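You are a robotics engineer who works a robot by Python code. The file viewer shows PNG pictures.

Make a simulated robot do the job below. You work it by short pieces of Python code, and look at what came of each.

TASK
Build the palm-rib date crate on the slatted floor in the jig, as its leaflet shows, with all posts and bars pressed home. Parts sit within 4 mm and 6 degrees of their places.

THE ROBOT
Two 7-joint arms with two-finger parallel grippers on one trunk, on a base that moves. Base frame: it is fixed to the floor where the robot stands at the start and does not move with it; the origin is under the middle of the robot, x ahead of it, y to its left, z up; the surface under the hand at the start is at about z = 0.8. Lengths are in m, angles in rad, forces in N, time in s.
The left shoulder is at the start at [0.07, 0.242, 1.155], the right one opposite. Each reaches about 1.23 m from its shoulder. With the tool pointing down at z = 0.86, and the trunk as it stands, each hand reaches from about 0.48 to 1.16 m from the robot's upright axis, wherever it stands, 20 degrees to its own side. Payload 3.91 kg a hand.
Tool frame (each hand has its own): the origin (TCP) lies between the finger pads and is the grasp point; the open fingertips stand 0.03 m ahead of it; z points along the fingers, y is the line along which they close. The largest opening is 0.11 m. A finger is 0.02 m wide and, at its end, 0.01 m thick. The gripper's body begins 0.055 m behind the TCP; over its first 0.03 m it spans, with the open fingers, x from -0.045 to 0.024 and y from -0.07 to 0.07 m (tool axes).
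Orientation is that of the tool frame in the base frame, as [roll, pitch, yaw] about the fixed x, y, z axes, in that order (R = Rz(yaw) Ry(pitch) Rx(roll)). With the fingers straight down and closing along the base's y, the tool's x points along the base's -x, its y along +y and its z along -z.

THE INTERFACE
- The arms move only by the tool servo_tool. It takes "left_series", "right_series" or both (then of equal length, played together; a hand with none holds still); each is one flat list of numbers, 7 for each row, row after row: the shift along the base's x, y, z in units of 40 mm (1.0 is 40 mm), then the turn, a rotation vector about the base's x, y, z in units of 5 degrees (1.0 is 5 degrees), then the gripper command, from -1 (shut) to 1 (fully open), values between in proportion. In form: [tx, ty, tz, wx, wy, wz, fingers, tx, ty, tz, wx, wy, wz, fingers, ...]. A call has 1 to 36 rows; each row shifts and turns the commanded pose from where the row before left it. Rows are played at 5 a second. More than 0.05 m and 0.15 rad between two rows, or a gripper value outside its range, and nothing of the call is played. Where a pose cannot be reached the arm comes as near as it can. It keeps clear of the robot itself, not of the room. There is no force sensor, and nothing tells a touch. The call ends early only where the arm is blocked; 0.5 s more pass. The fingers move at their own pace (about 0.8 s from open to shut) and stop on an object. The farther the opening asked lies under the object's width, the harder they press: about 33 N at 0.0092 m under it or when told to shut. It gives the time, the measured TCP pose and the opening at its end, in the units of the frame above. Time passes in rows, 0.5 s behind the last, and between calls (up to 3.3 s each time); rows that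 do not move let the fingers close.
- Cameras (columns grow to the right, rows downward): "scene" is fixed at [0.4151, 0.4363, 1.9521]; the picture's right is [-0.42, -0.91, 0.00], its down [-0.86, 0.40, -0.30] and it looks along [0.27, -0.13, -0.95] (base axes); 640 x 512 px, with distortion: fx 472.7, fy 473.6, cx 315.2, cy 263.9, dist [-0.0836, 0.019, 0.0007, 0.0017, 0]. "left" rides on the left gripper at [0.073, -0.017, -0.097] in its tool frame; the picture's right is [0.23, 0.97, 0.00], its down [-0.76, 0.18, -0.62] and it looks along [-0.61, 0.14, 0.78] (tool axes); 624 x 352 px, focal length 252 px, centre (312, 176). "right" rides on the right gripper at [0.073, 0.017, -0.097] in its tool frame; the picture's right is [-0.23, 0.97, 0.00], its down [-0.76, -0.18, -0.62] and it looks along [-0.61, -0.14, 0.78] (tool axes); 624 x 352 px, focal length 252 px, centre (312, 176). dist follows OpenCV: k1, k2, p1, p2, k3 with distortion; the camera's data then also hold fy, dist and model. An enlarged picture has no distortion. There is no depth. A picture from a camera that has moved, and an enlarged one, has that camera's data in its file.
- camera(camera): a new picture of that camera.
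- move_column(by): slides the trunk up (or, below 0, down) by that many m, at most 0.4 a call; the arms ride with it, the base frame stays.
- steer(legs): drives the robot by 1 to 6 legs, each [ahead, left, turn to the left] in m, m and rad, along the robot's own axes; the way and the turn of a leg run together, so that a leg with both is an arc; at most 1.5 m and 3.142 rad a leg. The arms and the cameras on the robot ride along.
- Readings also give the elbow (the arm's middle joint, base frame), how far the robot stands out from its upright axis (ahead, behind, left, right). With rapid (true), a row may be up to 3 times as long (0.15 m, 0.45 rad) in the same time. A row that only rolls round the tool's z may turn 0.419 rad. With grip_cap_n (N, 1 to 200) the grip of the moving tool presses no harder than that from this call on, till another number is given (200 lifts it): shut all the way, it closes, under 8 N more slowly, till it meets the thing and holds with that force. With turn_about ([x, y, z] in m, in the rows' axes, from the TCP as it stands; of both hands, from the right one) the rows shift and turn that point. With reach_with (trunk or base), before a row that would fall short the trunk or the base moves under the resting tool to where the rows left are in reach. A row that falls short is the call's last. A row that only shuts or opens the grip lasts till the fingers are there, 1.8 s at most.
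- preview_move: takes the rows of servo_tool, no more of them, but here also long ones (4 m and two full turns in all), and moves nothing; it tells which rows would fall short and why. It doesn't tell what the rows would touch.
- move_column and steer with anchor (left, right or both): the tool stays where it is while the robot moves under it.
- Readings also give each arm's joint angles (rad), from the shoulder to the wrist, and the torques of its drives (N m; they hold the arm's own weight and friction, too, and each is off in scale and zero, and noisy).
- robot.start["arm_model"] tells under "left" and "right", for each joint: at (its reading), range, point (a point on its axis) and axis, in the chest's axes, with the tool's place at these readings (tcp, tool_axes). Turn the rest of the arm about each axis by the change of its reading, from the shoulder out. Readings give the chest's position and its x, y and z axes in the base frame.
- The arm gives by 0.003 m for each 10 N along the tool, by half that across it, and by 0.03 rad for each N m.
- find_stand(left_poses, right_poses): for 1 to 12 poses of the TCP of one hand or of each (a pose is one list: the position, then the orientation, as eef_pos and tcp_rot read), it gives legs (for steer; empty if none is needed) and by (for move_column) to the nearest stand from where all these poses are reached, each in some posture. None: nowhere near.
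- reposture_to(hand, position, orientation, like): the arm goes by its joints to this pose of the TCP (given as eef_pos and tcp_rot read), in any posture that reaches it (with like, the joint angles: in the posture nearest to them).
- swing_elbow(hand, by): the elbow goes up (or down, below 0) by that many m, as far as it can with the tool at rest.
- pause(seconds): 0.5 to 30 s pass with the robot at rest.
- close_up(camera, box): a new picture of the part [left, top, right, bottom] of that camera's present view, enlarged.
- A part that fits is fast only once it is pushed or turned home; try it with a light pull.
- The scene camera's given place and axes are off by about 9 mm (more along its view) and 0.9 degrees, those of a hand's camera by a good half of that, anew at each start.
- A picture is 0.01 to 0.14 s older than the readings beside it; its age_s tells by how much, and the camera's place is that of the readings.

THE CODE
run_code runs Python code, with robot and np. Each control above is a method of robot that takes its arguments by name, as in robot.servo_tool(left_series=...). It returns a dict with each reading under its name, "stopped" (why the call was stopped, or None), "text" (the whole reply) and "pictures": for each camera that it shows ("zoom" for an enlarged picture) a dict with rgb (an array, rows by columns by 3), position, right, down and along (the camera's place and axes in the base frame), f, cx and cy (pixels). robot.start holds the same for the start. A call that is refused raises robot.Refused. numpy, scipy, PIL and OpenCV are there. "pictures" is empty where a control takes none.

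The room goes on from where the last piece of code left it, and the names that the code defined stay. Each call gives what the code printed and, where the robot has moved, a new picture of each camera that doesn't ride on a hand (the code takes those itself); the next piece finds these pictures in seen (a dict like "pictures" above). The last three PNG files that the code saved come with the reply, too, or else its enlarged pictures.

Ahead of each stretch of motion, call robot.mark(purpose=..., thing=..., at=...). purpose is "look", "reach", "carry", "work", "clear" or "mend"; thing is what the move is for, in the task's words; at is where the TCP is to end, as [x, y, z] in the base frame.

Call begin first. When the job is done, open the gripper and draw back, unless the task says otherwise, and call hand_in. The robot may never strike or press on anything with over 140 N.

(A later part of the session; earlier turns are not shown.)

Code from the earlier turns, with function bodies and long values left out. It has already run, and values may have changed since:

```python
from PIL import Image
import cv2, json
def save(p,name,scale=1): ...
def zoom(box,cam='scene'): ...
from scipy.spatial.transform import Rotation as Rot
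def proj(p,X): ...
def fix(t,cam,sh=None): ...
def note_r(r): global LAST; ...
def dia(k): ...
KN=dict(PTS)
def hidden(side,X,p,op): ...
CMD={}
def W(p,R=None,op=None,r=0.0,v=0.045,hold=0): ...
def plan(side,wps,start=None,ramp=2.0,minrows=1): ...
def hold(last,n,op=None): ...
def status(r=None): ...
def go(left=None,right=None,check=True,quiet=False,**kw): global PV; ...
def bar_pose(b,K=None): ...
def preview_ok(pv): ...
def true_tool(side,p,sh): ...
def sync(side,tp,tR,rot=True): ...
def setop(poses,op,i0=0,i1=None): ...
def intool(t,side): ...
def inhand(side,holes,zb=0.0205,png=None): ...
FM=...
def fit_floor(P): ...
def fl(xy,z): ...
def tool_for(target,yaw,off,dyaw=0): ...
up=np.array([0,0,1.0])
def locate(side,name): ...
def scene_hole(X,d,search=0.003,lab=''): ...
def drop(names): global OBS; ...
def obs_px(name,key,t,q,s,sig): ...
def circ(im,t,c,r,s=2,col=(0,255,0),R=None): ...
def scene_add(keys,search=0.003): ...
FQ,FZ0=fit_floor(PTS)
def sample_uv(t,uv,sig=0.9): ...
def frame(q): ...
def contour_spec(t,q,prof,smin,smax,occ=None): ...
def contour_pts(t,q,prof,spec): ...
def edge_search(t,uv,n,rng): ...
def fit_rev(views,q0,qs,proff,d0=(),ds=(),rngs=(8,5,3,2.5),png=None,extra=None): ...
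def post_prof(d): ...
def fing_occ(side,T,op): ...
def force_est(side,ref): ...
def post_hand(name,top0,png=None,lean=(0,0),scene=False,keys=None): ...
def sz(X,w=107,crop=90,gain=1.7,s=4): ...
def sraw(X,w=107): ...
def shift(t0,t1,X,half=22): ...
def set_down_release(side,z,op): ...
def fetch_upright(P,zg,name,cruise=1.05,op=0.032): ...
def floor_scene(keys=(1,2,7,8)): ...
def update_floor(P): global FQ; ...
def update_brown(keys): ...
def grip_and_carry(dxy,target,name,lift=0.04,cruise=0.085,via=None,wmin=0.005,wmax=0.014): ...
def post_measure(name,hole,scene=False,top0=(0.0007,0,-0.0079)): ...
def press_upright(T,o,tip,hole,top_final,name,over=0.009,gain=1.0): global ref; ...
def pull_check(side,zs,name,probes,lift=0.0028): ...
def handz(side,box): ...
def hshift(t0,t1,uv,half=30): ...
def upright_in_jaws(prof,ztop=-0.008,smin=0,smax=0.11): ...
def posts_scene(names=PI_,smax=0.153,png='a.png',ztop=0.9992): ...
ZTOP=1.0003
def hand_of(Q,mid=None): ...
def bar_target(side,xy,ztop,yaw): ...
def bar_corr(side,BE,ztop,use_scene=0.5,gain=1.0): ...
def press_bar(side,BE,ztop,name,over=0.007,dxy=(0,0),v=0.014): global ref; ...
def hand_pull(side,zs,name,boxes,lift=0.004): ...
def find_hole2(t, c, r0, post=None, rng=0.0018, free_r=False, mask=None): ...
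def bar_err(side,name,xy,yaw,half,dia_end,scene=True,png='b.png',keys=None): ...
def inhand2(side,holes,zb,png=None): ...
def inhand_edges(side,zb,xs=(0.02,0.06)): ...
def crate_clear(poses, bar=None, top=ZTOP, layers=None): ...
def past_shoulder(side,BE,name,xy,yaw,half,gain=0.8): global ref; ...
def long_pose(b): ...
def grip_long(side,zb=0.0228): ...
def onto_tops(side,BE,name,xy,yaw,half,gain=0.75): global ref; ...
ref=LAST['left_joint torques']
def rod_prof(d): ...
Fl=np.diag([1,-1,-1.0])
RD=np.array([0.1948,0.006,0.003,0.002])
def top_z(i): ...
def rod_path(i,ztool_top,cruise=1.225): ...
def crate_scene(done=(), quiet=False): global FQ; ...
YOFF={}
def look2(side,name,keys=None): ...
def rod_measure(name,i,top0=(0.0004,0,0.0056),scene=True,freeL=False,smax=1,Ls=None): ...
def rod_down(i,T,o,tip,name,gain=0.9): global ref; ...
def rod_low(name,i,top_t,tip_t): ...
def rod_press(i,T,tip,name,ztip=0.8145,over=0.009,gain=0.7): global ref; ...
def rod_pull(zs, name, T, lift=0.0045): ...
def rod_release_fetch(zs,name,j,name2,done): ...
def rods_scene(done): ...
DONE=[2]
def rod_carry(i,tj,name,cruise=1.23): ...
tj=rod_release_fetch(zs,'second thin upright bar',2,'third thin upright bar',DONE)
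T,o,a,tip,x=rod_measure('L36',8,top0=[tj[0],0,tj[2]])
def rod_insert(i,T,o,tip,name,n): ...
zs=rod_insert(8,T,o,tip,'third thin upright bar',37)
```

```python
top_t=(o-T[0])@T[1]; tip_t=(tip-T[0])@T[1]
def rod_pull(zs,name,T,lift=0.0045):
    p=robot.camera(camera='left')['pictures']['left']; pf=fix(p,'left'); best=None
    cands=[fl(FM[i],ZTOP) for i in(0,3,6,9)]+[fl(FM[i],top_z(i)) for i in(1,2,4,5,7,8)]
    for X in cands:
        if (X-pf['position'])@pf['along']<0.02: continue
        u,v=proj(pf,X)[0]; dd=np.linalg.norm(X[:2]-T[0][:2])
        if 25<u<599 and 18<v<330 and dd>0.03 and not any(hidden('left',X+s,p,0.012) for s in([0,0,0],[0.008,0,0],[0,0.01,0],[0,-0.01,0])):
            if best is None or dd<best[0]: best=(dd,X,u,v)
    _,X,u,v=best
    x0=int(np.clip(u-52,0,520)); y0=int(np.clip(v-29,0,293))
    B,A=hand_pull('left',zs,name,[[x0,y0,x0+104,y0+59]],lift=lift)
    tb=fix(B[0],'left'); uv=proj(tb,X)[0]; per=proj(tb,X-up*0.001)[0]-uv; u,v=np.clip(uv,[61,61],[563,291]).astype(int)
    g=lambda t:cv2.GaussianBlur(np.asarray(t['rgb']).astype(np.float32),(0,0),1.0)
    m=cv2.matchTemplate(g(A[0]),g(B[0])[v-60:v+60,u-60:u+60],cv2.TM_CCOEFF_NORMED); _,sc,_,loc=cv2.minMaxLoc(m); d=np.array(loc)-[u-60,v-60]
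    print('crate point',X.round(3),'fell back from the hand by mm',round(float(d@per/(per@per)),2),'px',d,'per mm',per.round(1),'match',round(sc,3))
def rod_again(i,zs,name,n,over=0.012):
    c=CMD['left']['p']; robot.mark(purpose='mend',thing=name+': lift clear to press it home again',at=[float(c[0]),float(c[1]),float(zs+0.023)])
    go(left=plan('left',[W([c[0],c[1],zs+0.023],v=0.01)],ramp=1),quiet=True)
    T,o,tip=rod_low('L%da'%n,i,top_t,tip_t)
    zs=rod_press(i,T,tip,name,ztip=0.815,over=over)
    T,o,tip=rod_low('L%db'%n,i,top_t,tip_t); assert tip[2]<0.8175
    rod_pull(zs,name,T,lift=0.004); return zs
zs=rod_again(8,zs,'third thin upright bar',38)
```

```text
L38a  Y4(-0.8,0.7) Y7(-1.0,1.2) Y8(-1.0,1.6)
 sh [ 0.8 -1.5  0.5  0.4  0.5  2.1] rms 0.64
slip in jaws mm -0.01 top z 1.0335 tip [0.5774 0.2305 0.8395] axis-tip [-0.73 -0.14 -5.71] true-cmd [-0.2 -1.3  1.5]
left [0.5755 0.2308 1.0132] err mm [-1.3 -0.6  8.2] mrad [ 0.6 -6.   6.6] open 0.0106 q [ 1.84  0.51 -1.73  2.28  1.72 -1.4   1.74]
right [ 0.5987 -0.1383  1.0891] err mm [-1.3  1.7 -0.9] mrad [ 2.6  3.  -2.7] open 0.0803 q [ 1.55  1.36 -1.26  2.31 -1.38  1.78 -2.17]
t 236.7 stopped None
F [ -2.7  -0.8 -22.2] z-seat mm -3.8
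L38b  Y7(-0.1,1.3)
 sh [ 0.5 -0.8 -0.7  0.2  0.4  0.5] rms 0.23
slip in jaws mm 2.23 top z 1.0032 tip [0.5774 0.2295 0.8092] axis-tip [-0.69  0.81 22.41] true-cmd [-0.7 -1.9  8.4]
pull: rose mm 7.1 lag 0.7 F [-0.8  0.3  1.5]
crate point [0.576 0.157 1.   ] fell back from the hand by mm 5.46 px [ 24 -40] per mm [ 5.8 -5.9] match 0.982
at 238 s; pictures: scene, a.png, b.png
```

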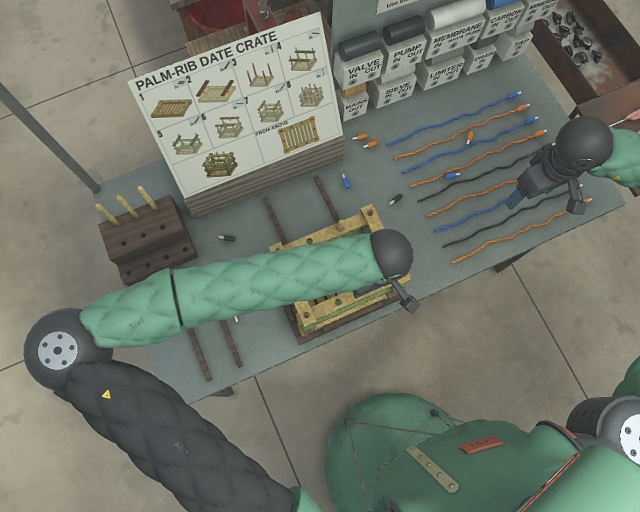

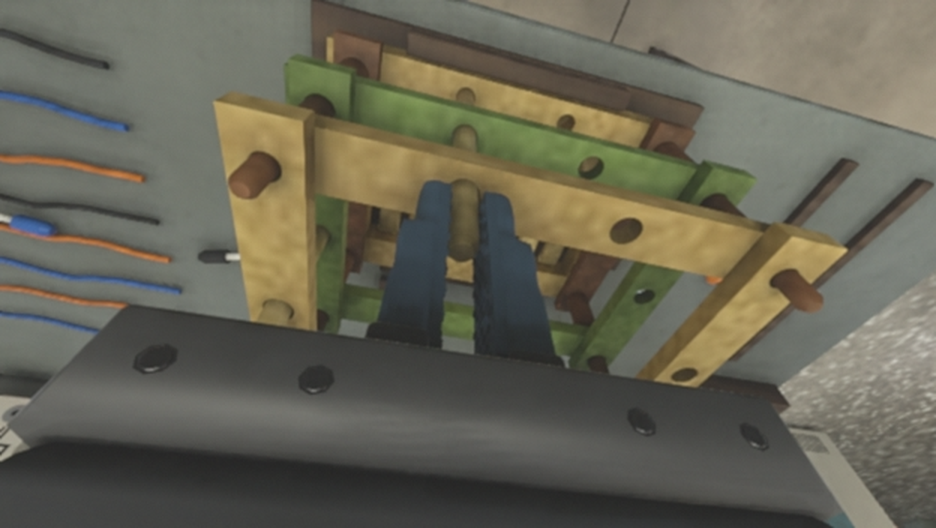

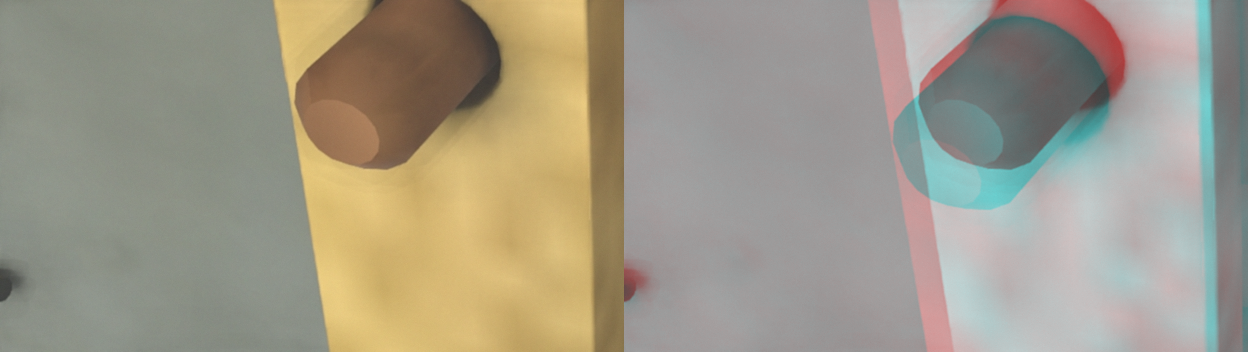

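```python
top_t=top_t+[0,0,-0.0038]; tip_t=tip_t+[0,0,-0.0038]; zs=zs-0.0038
name='third thin upright bar'
c=CMD['left']['p']; robot.mark(purpose='mend',thing=name+': lift clear to press it home again',at=[float(c[0]),float(c[1]),float(zs+0.022)])
go(left=plan('left',[W([c[0],c[1],zs+0.022],v=0.01)],ramp=1),quiet=True)
T,o,tip=rod_low('L39a',8,top_t,tip_t)
z=zoom([262,125,366,184],'left'); save({'rgb':np.clip(np.asarray(z['rgb'])*1.5,0,255)},'b.png',1.5)
print('tool tilt',(T[1][:,2]*1000).round(1),'top',o.round(4),'tip',tip.round(4),'axis',fl(FM[8],0).round(4))
Image.fromarray(sz(fl(FM[8],0.9),crop=110,s=4)).save('c.png')
```

```text
L39a  Y4(1.6,1.8) Y7(0.8,1.0) Y8(1.2,0.6)
 sh [-0.3 -0.4 -1.1  0.1  2.1 -0.4] rms 0.65
slip in jaws mm -0.19 top z 1.0296 tip [0.577  0.2304 0.8356] axis-tip [-0.29 -0.05 -1.62] true-cmd [ 0.3 -1.6 -1.6]
tool tilt [-1.0e-01  2.9e+00 -1.0e+03] top [0.5781 0.2298 1.0296] tip [0.577  0.2304 0.8356] axis [0.5767 0.2303 0.    ]
at 239 s; pictures: scene, a.png, b.png, c.png
```

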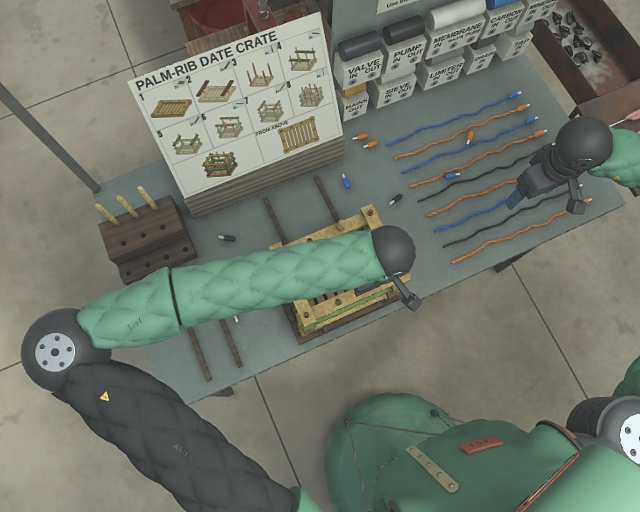

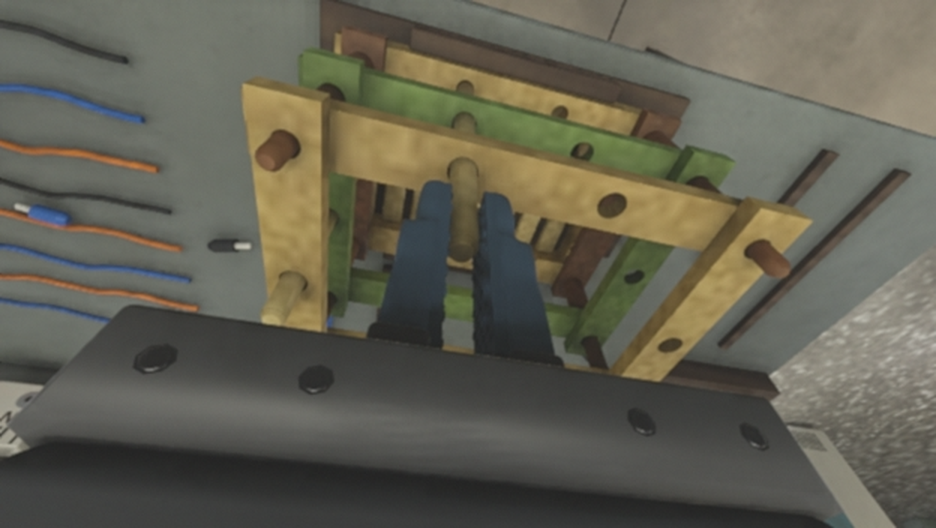

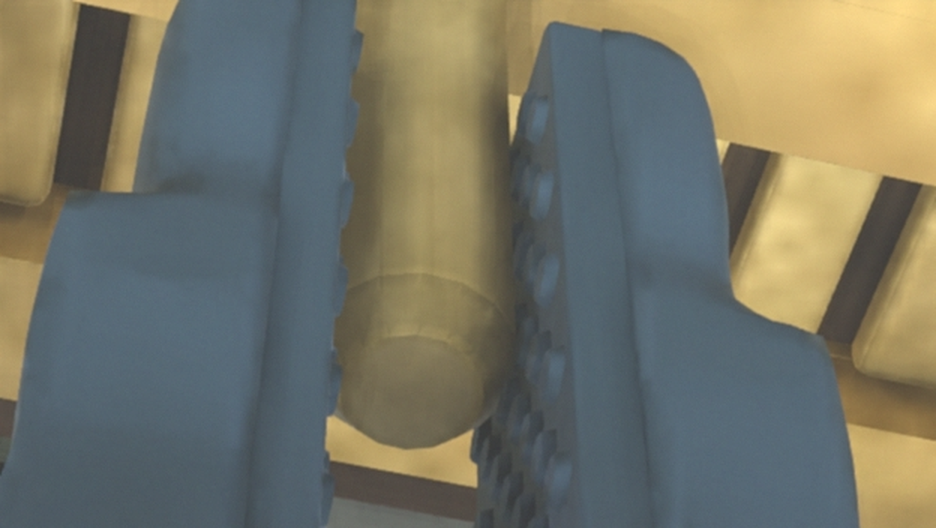

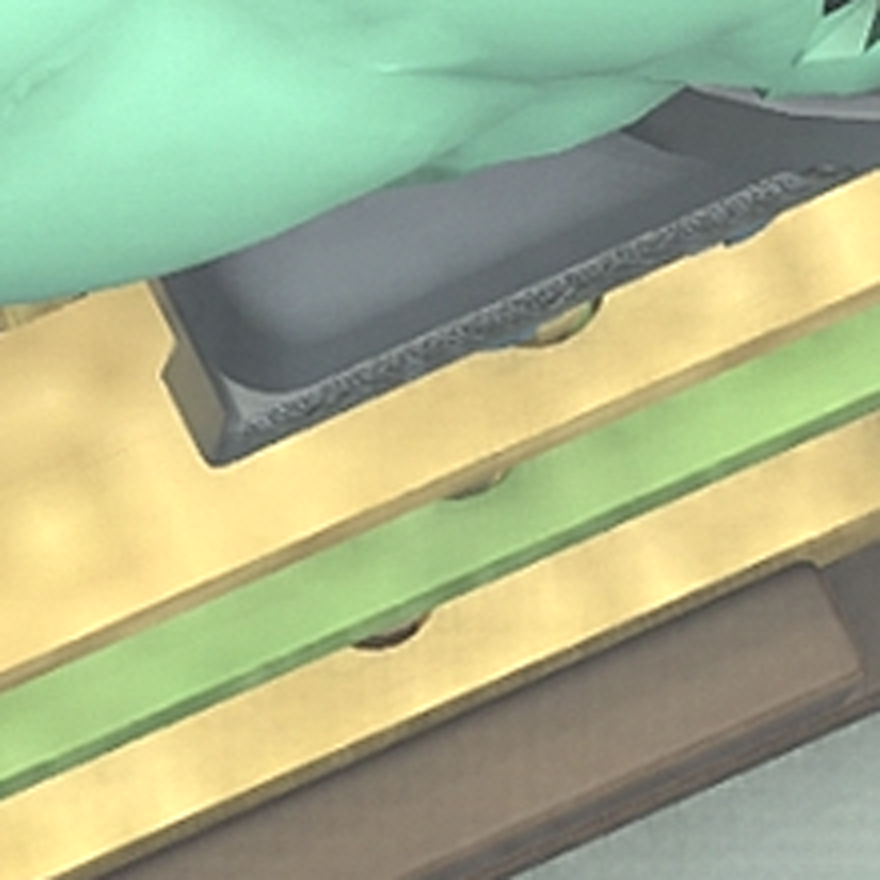

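```python
def top_press(i,name,force_mm=0.013):
    global ref
    X=fl(FM[i],1.0093+0.030); c=CMD['left']; ref=LAST['left_joint torques']
    robot.mark(purpose='work',thing=name+': press home with the fingertips',at=[float(x) for x in X])
    xy=c['p'][:2]
    pl=hold(c,1,0.022); pl+=plan('left',[W(np.r_[xy,X[2]+0.006],op=0.022,v=0.015)],start=pl[-1],ramp=1)
    pl+=hold(pl[-1],1)+hold(pl[-1],1,0.0)
    go(left=pl,quiet=True); print('opening',LAST['left_opening'],LAST['left_eef_pos']); assert LAST['left_opening']<0.003
    ref=LAST['left_joint torques']
    pl=plan('left',[W(np.r_[xy,X[2]-force_mm],v=0.005)],ramp=1); go(left=pl+hold(pl[-1],1)); print('F',force_est('left',ref),'fingertips at z',round(LAST['left_eef_pos'][2]-0.03,4))
    return X
zs=rod_press(8,T,tip,name,ztip=0.815,over=0.003)
c=CMD['left']['p']; go(left=plan('left',[W([c[0],c[1],zs-0.0005],v=0.005)],ramp=0.01),quiet=True)
X=top_press(8,name)
save(robot.camera(camera='left')['pictures']['left'],'a.png',1.5)
```

```text
left [0.5757 0.2315 1.0138] err mm [-0.9  0.2  3.8] mrad [-1.6 -5.   5.6] open 0.0104 q [ 1.85  0.51 -1.73  2.28  1.73 -1.4   1.74]
right [ 0.5983 -0.1385  1.0896] err mm [-1.7  1.5 -0.4] mrad [ 2.6  1.  -2.7] open 0.0803 q [ 1.56  1.37 -1.26  2.31 -1.38  1.79 -2.17]
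t 240.2 stopped None
F [-0.9  1.6 -6. ] z-seat mm 0.8
opening 0.0 [0.5764, 0.2291, 1.0462]
left [0.576  0.2309 1.0393] err mm [-0.6 -0.4 13. ] mrad [ 0.6 -7.   3.6] open 0.0 q [ 1.88  0.52 -1.7   2.27  1.78 -1.42  1.73]
right [ 0.5981 -0.1382  1.0893] err mm [-1.9  1.8 -0.7] mrad [ 2.6  1.  -2.7] open 0.0803 q [ 1.55  1.36 -1.26  2.31 -1.38  1.78 -2.17]
t 244.3 stopped None
F [ -0.2  -5.3 -35.9] fingertips at z 1.0093
at 244 s; pictures: scene, a.png
```

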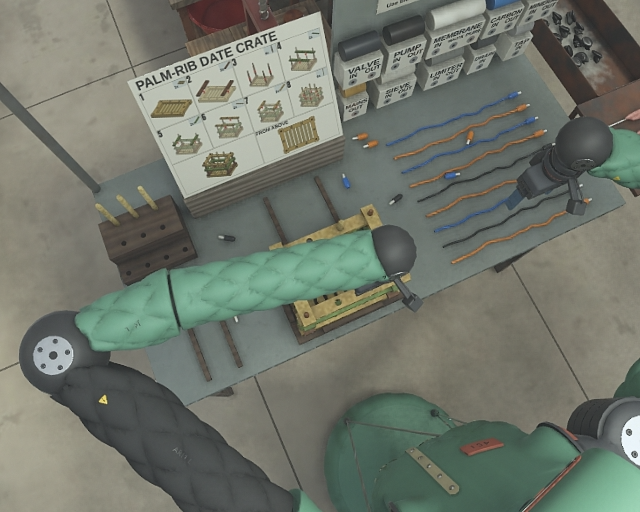

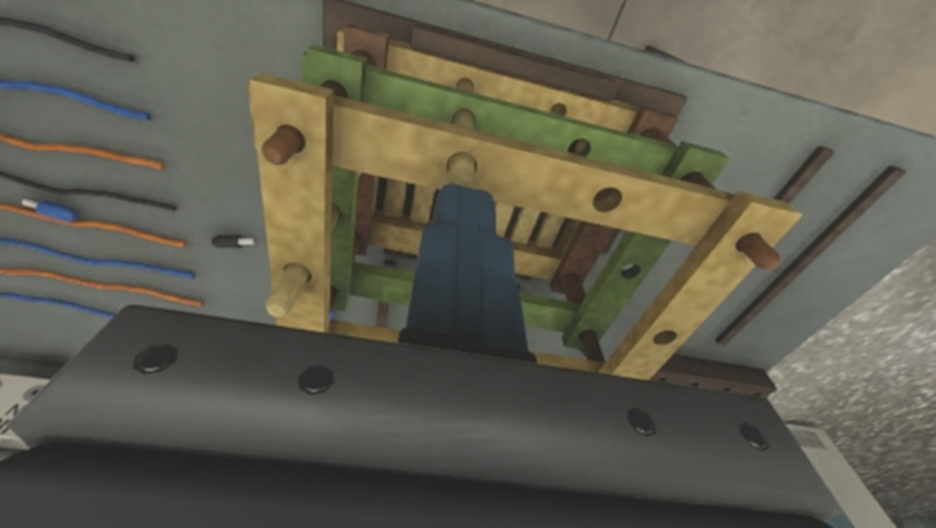

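```python
def regrip_pull(i,name,n,lift=0.004):
    global ref
    c=CMD['left']; xy=c['p'][:2]; zt=1.0393
    robot.mark(purpose='work',thing=name+': light pull to check',at=[float(xy[0]),float(xy[1]),1.0155])
    pl=plan('left',[W(np.r_[xy,zt+0.003],v=0.01)],ramp=1); pl+=hold(pl[-1],1)+hold(pl[-1],1,0.024)
    pl+=plan('left',[W(np.r_[xy,1.0158],op=0.024,v=0.012)],start=pl[-1],ramp=1)
    go(left=pl,quiet=True)
    v=intool(zoom([262,125,366,184],'left'),'left'); v.update({k:Fl@v[k] for k in('position','right','down','along')})
    x,sd,e=fit_rev([(v,0,0.02,None)],[0,0,-0.0062,0,0],[0.002,0.003,0.001,0.001,0.001],lambda d:rod_prof(RD),png='c.png',rngs=(28,14,6,4,2.5)); tj=Fl@x[:3]; print('in jaws',(tj*1000).round(1),round(e,2))
    c=dict(CMD['left']); rows=[]
    if abs(tj[1])>0.0007: c['p']=c['p']+[0,tj[1]*0.8,0]; rows=[c]
    go(left=rows+hold(c,1,0.0),quiet=True); print('opening',LAST['left_opening']); ref=LAST['left_joint torques']
    p,T=look2('left','L%d'%n); zs=CMD['left']['p'][2]; rod_pull(zs,name,T,lift=lift); return zs
zs=regrip_pull(8,name,40)
```

```text
in jaws [-1.4  0.4  7.8] 0.38
opening 0.0104
L40  Y7(-0.0,1.6)
 sh [ 0.6 -0.8 -1.1 -1.  -0.  -0.3] rms 0.27
pull: rose mm 5.5 lag -2.0 F [ 2.1 -1.6 -1.2]
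crate point [0.576 0.157 1.   ] fell back from the hand by mm 5.28 px [ 28 -31] per mm [ 5.6 -5.6] match 0.99
at 248 s; pictures: scene, c.png, b.png
```

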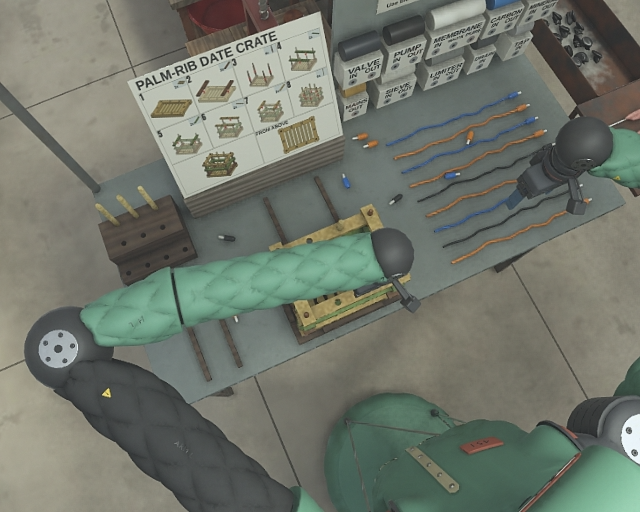

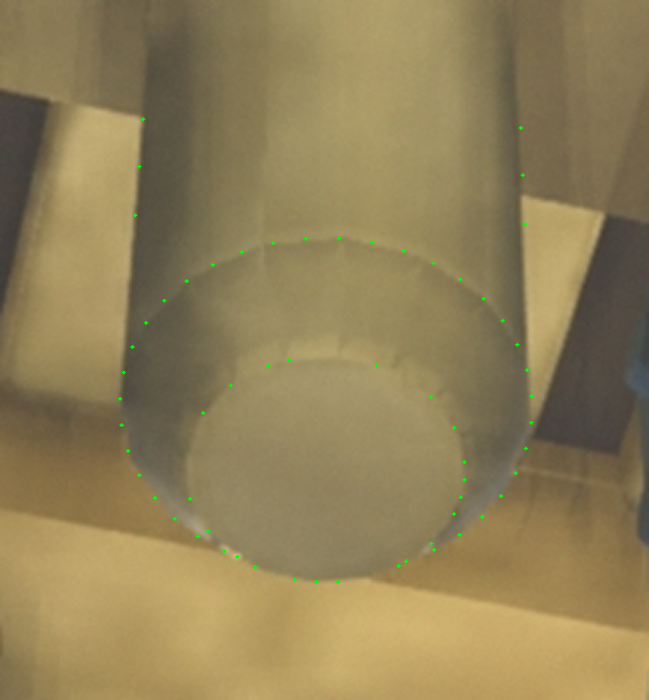

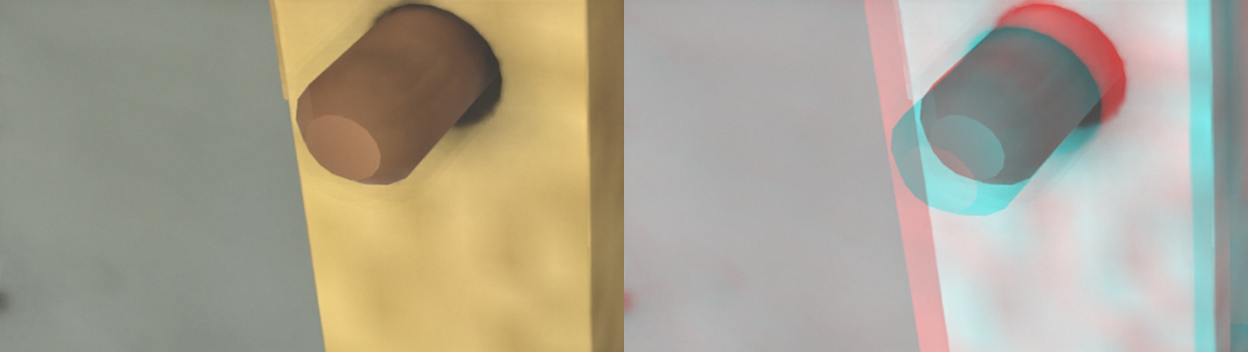

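```python
import inspect
crate_scene([2,5,8]); print(FQ); rods_scene(DONE)
p=robot.camera(camera='scene')['pictures']['scene']; save(p,'a.png',1.5)
p=robot.camera(camera='left')['pictures']['left']; save(p,'b.png',2)
print(LAST['text'][:1500])
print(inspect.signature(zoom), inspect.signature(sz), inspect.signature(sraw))
```

```text
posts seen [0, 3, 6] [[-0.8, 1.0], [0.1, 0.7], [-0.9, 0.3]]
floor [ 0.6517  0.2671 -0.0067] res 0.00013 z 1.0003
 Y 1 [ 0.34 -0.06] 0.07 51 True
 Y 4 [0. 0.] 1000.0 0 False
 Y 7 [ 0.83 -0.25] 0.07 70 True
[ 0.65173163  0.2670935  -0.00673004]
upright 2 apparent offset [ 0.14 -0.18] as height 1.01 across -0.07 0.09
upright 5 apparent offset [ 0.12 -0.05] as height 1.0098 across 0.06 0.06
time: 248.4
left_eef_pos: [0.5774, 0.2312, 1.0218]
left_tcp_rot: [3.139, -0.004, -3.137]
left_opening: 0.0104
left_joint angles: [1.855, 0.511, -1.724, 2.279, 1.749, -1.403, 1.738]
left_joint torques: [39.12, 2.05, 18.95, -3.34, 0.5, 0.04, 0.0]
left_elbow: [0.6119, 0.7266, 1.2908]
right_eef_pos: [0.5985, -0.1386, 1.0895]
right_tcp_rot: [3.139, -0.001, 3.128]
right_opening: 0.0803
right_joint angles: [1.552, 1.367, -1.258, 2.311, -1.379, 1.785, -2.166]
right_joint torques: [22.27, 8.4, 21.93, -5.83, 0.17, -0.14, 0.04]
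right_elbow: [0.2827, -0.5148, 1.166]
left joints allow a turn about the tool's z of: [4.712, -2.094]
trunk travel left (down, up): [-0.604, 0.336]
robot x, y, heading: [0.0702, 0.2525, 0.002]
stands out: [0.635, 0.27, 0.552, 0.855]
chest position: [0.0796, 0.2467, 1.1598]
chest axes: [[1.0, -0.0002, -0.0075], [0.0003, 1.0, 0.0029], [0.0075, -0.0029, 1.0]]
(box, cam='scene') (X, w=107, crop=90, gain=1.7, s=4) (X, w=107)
at 248 s; pictures: a.png, b.png
```

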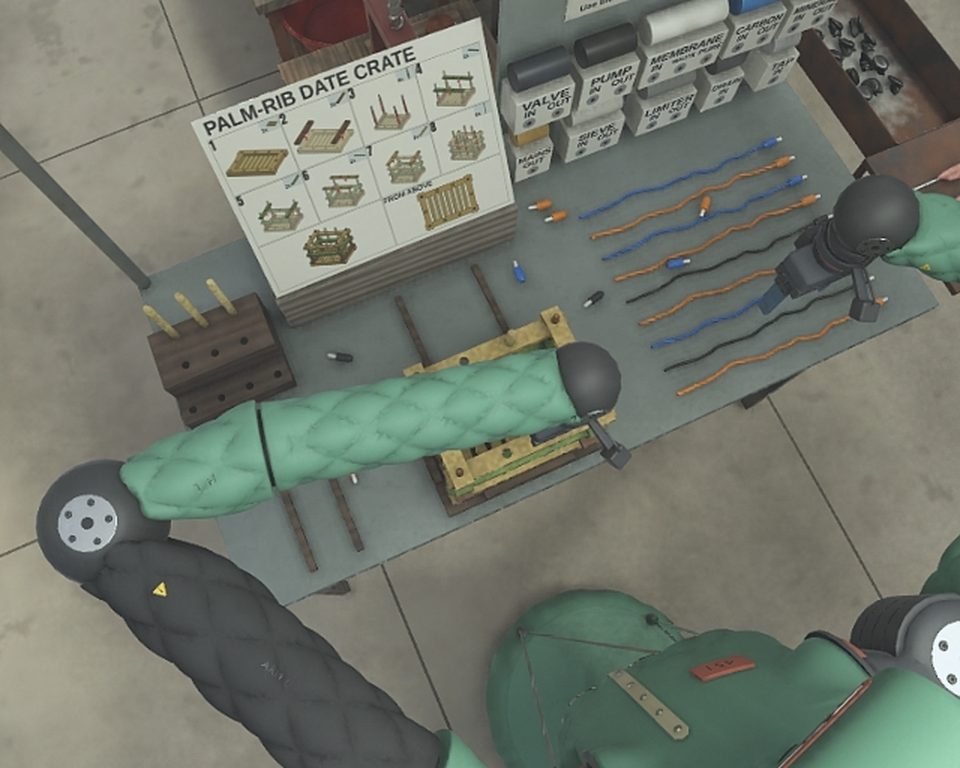

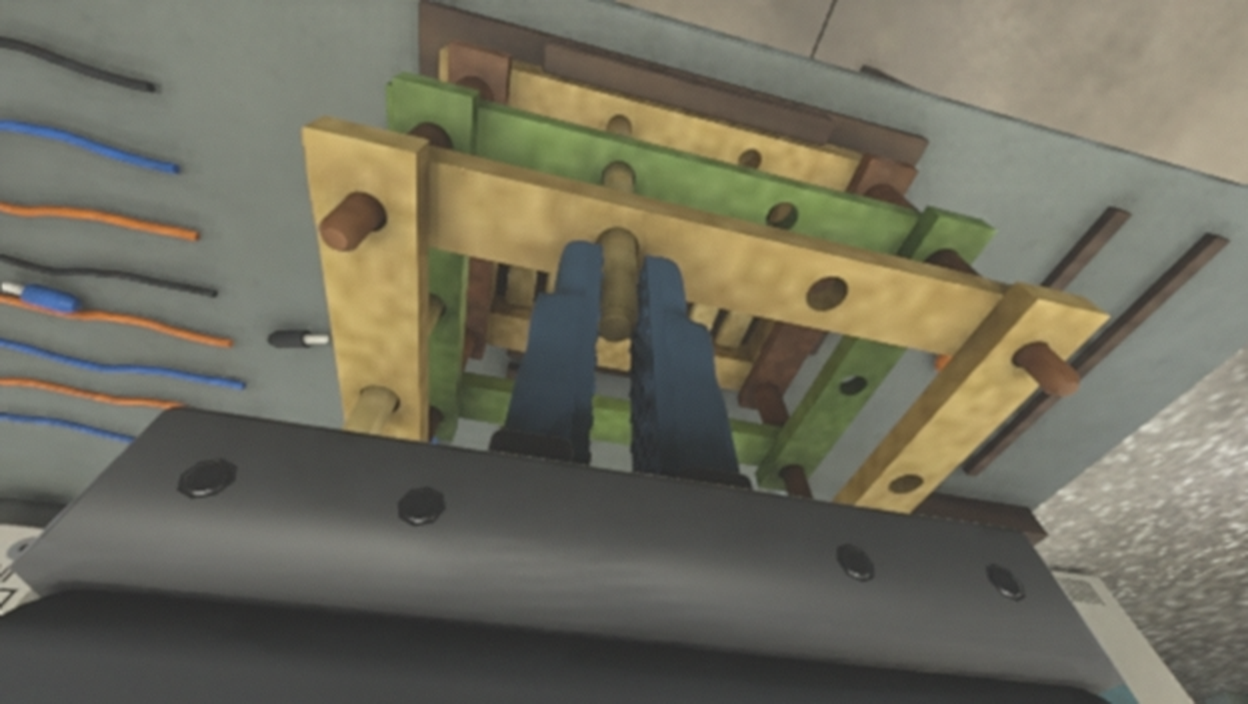

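```python
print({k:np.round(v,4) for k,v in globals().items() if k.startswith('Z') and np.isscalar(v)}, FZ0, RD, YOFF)
print({k:np.round(v,4).tolist() for k,v in KN.items()})
a=zoom([258,35,362,94],'left'); save(a,'a.png',2)
b=zoom([230,60,438,178],'left'); save(b,'b.png',2)
```

```text
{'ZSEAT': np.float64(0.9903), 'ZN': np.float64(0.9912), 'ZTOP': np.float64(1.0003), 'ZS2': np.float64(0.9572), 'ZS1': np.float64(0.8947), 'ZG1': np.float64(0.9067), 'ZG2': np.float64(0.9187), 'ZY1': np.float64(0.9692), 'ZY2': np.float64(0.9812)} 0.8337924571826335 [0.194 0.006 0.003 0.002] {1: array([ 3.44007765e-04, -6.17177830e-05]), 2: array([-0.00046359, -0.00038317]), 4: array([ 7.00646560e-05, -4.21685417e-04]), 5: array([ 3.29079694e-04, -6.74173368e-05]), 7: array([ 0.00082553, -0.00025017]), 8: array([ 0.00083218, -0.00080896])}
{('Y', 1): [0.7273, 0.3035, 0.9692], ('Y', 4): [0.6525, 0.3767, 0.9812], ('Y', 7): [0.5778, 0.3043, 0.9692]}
at 248 s; pictures: a.png, b.png
```

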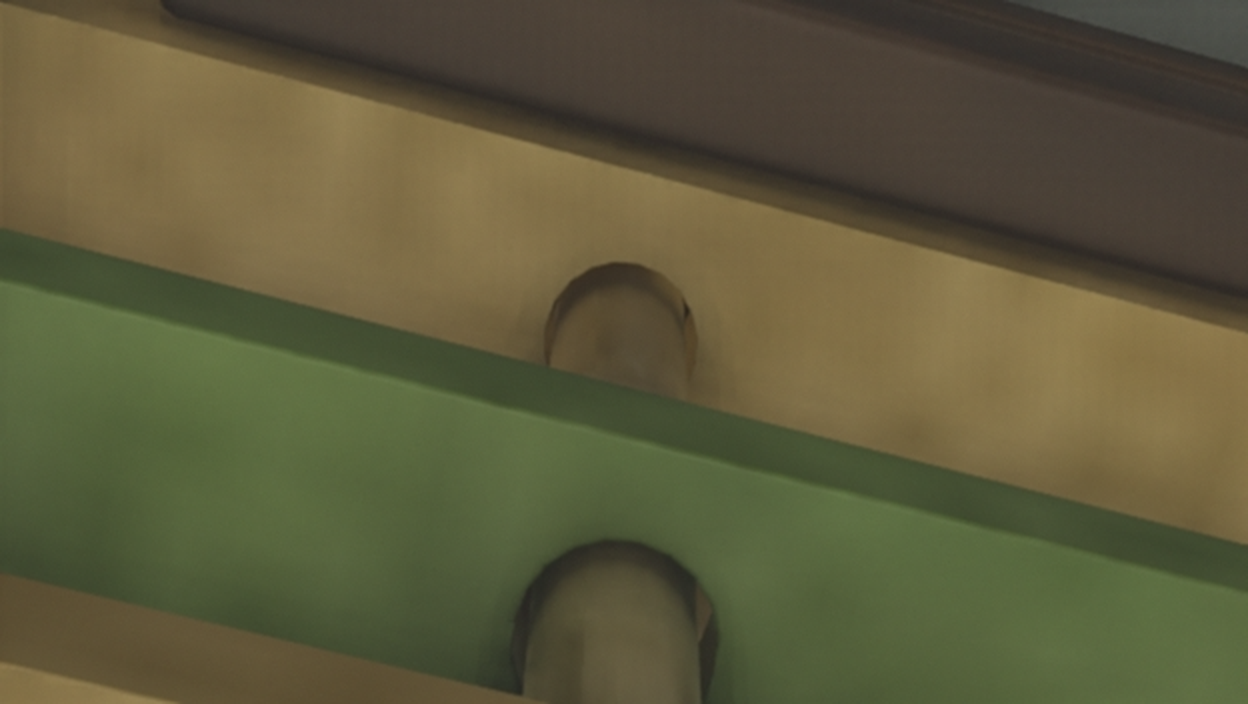

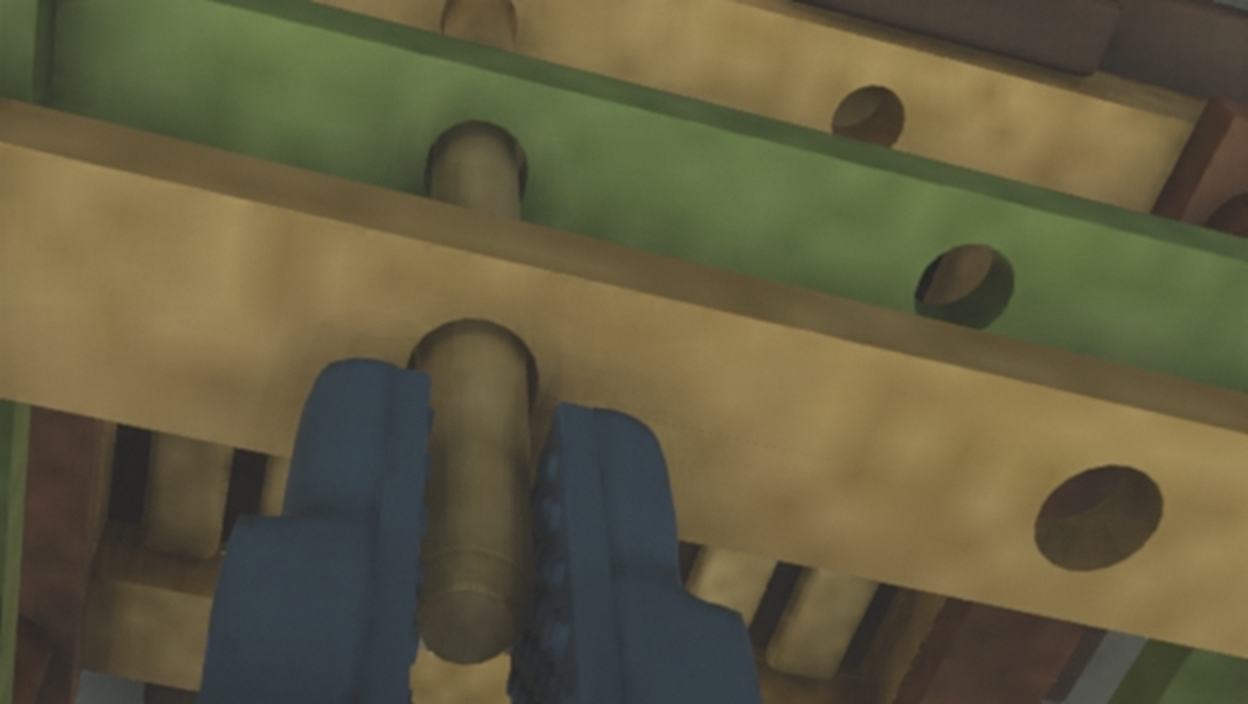

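```python
p,T=look2('left','L41')
top_t=np.array([-0.0014,0,0.0078]); top=T[0]+T[1]@top_t
tip=fl(FM[8],top[2]-RD[0]); tip_t=(tip-T[0])@T[1]
print('TCP',T[0].round(4),'top',top.round(4),'tip',tip.round(4),'tip_t',tip_t.round(4),'tool z',T[1][:,2].round(4))
c=CMD['left']['p'].copy(); xy=c[:2]
robot.mark(purpose='mend',thing='third thin upright: lift clear to press it home again',at=[float(xy[0]),float(xy[1]),float(zs+0.07)])
pl=plan('left',[W(np.r_[xy,zs+0.07],v=0.022)],ramp=1.5)
pl+=plan('left',[W(np.r_[xy,zs+0.023],v=0.018)],start=pl[-1],ramp=1.5)
go(left=pl)
T,o,tip=rod_low('L42',8,top_t,tip_t)
a=zoom([258,35,362,94],'left'); save(a,'b.png',2)
```

```text
L41  Y4(2.2,1.5) Y7(0.9,0.6)
 sh [-0.1  0.4 -1.3 -1.5  1.2  1. ] rms 0.4
TCP [0.5764 0.2304 1.021 ] top [0.5778 0.2305 1.0132] tip [0.5765 0.2306 0.8192] tip_t [-0.0008 -0.0004  0.2018] tool z [-0.0034  0.0028 -1.    ]
left [0.5771 0.2314 1.0399] err mm [0.5 0.1 1.1] mrad [2.6 4.  4.6] open 0.0104 q [ 1.87  0.52 -1.7   2.27  1.78 -1.42  1.73]
right [ 0.5988 -0.1384  1.0894] err mm [-1.2  1.6 -0.6] mrad [ 2.6  3.  -2.7] open 0.0803 q [ 1.55  1.37 -1.26  2.31 -1.38  1.78 -2.17]
t 250.6 stopped None
L42  Y4(2.5,0.8) Y7(1.1,0.3)
 sh [-0.5  0.5 -1.1 -1.4  1.2  2.1] rms 0.91
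slip in jaws mm -0.26 top z 1.0322 tip [0.5777 0.2313 0.8382] axis-tip [-1.2  -0.72 -4.13] true-cmd [ 1.  -0.2  0.9]
at 251 s; pictures: scene, a.png, b.png
```

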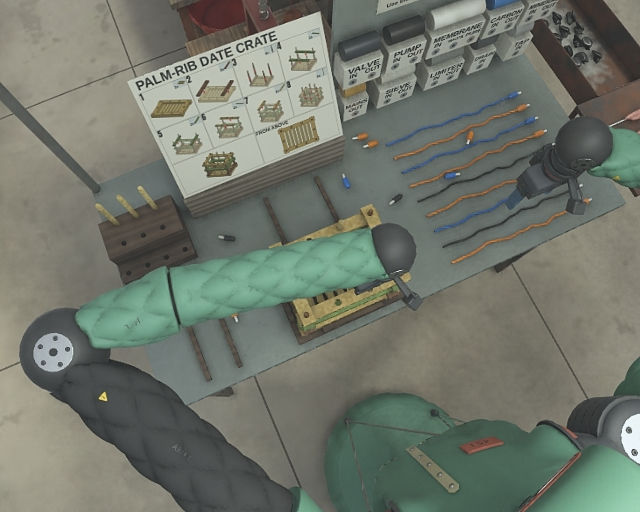

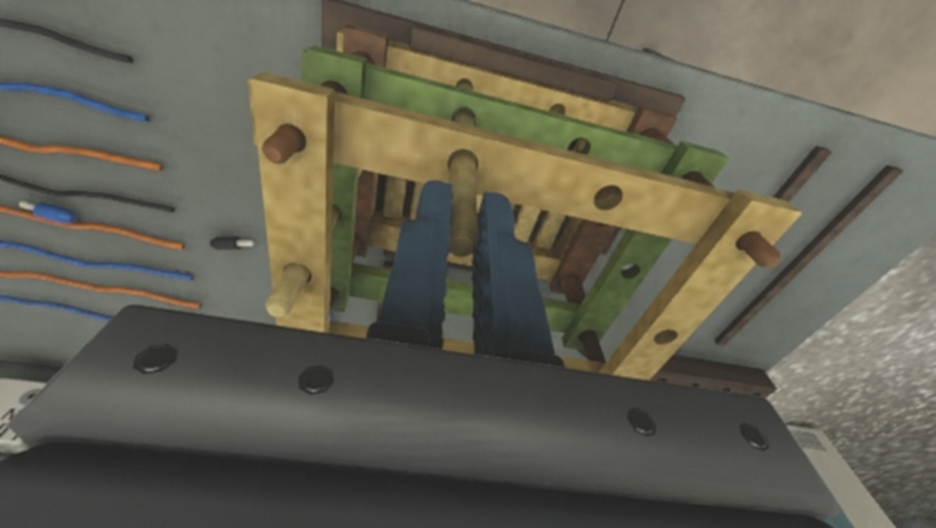

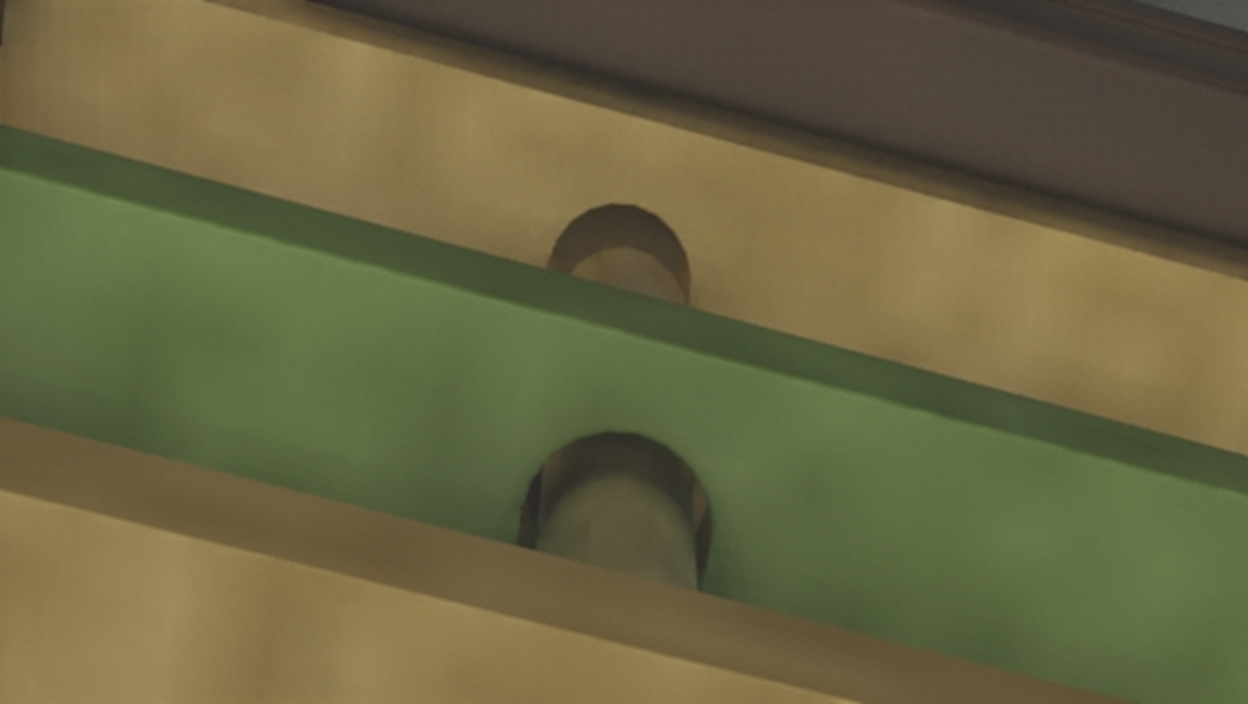

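```python
R0=CMD['left']['R'].copy(); R1=Rot.from_rotvec([0,-0.005,0]).as_matrix()@R0
p0=CMD['left']['p'].copy(); xy=p0[:2]+[-0.0021,-0.0005]; zs=T[0][2]-(tip[2]-0.815); ref=LAST['left_joint torques']
robot.mark(purpose='work',thing='third thin upright: press home',at=[float(xy[0]),float(xy[1]),float(zs)])
pl=plan('left',[W(np.r_[xy,p0[2]-0.002],R1,r=0.002,v=0.003),W(np.r_[xy,zs+0.004],v=0.007),W(np.r_[xy,zs-0.010],v=0.004)],ramp=1)
go(left=pl+hold(pl[-1],2)); print('F',force_est('left',ref),'z-seat mm',round((LAST['left_eef_pos'][2]-zs)*1000,1),zs)
T,o,tip=rod_low('L43',8,top_t,tip_t); print('top-axis',((o-fl(FM[8],1.0093))*1000).round(2))
a=zoom([258,35,362,94],'left'); save(a,'b.png',2)
b=zoom([230,60,438,178],'left'); save(b,'c.png',2)
```

```text
left [0.5754 0.2305 1.0165] err mm [ 0.9 -0.3 10. ] mrad [ 2.6 -1.   4.6] open 0.0104 q [ 1.86  0.51 -1.73  2.28  1.74 -1.4   1.75]
right [ 0.5986 -0.1384  1.0891] err mm [-1.4  1.6 -0.9] mrad [ 2.6  3.  -2.7] open 0.0803 q [ 1.55  1.37 -1.26  2.31 -1.38  1.79 -2.17]
t 252.7 stopped None
F [ -1.5  -2.3 -23.7] z-seat mm -0.0 1.016542270921413
L43  Y7(-0.5,1.1)
 sh [ 0.8 -0.7 -0.6  0.4  1.4 -0.3] rms 0.15
slip in jaws mm -0.63 top z 1.0096 tip [0.5776 0.2299 0.8156] axis-tip [-1.12  0.71 18.83] true-cmd [ 0.8 -0.9 10.2]
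top-axis [ 0.27 -0.69  0.3 ]
at 253 s; pictures: scene, a.png, b.png, c.png
```

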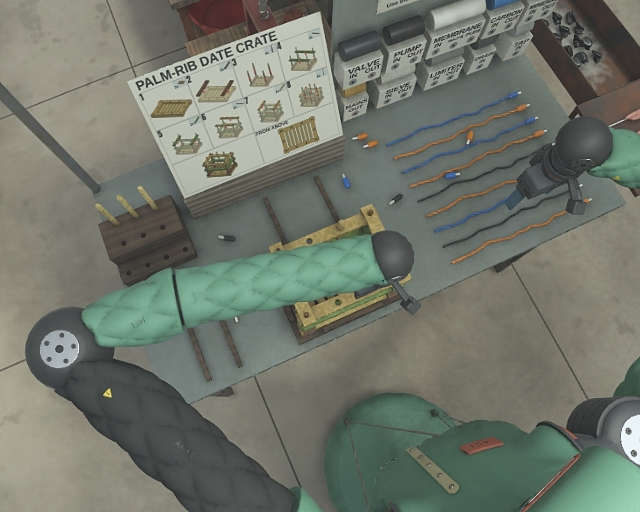

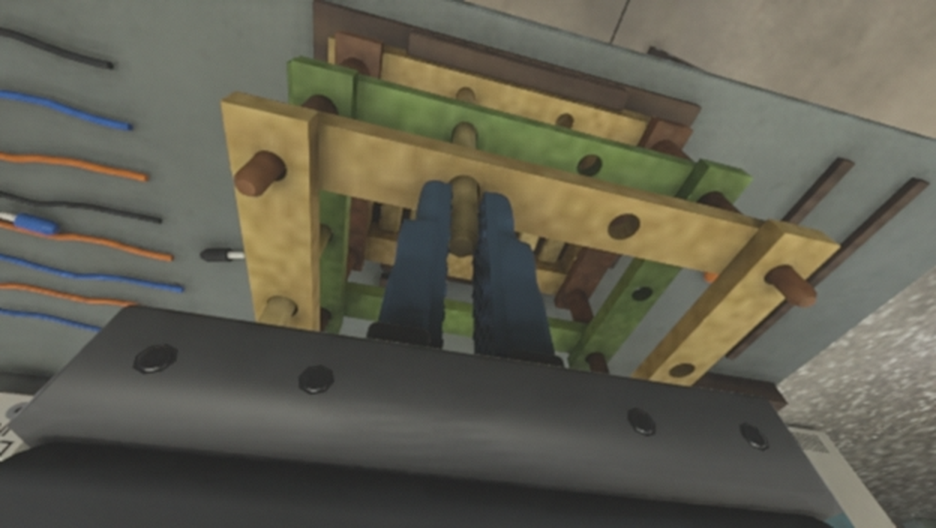

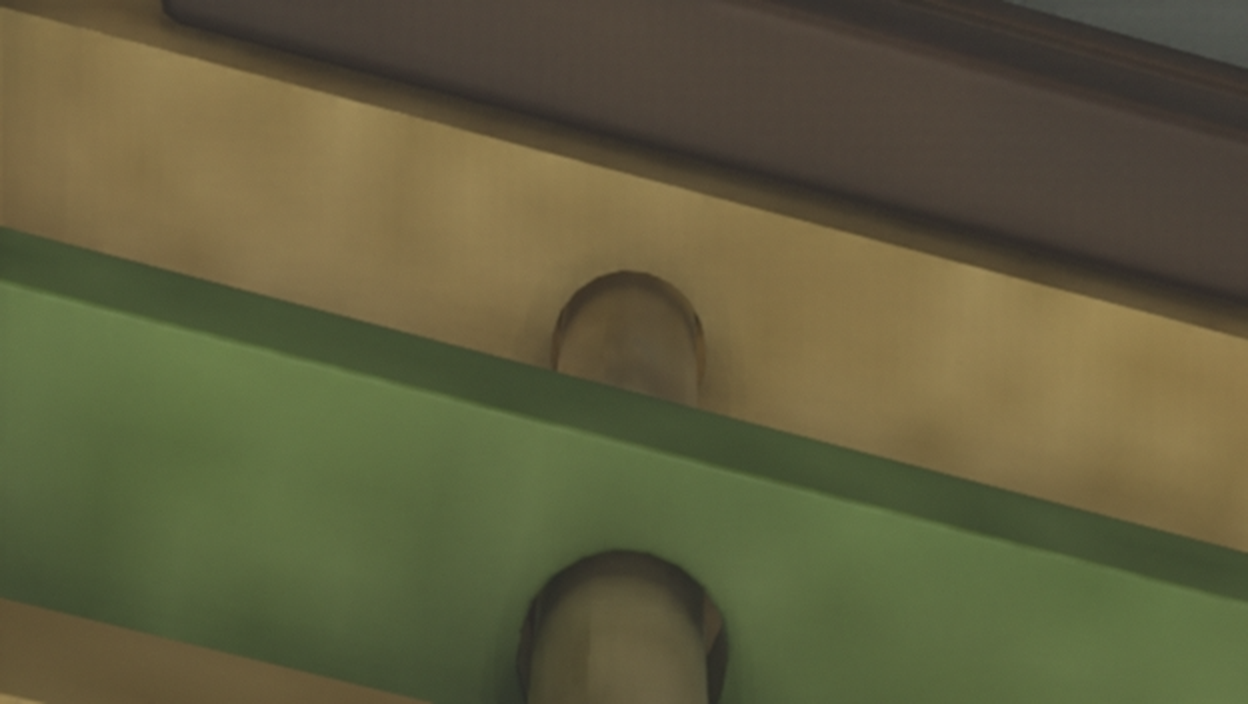

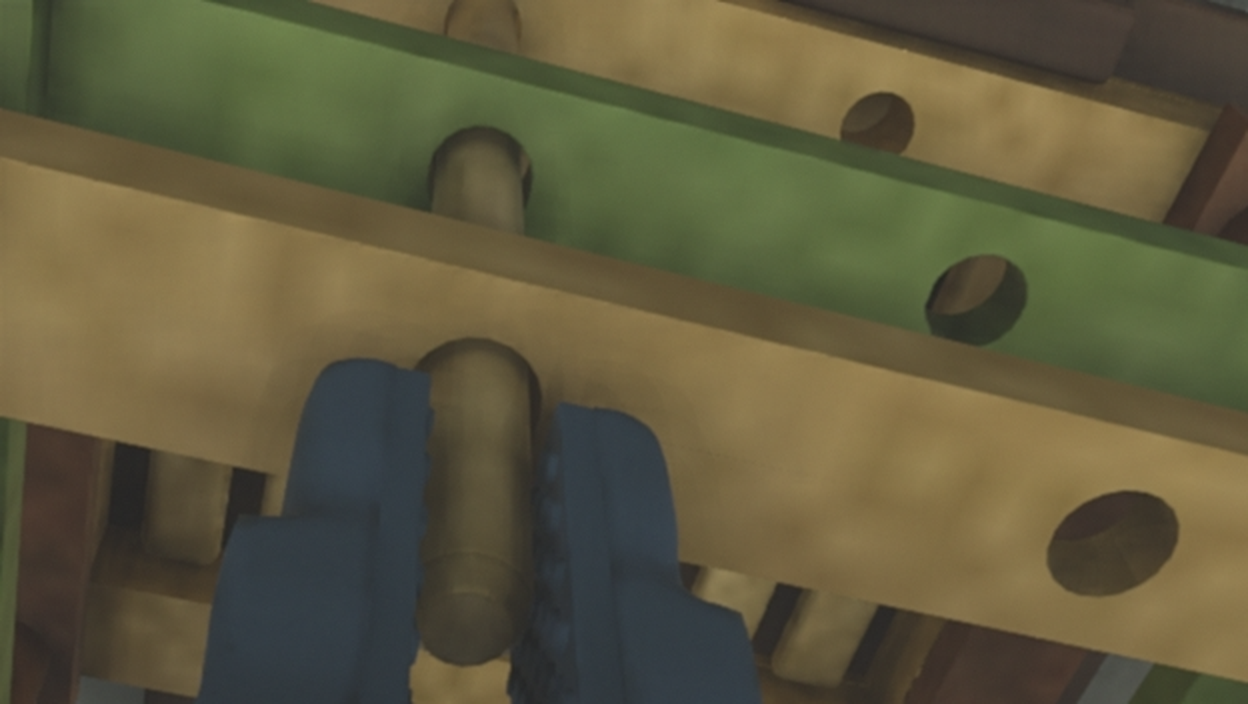

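```python
rod_pull(zs,'third thin upright',T,lift=0.003)
a=zoom([258,35,362,94],'left'); save(a,'a.png',2)
```

```text
pull: rose mm 4.3 lag -1.3 F [-0.7  0.6 -2. ]
crate point [0.576 0.158 1.   ] fell back from the hand by mm 2.99 px [ 22 -12] per mm [ 5.5 -5.8] match 0.986
at 254 s; pictures: scene, b.png, a.png
```

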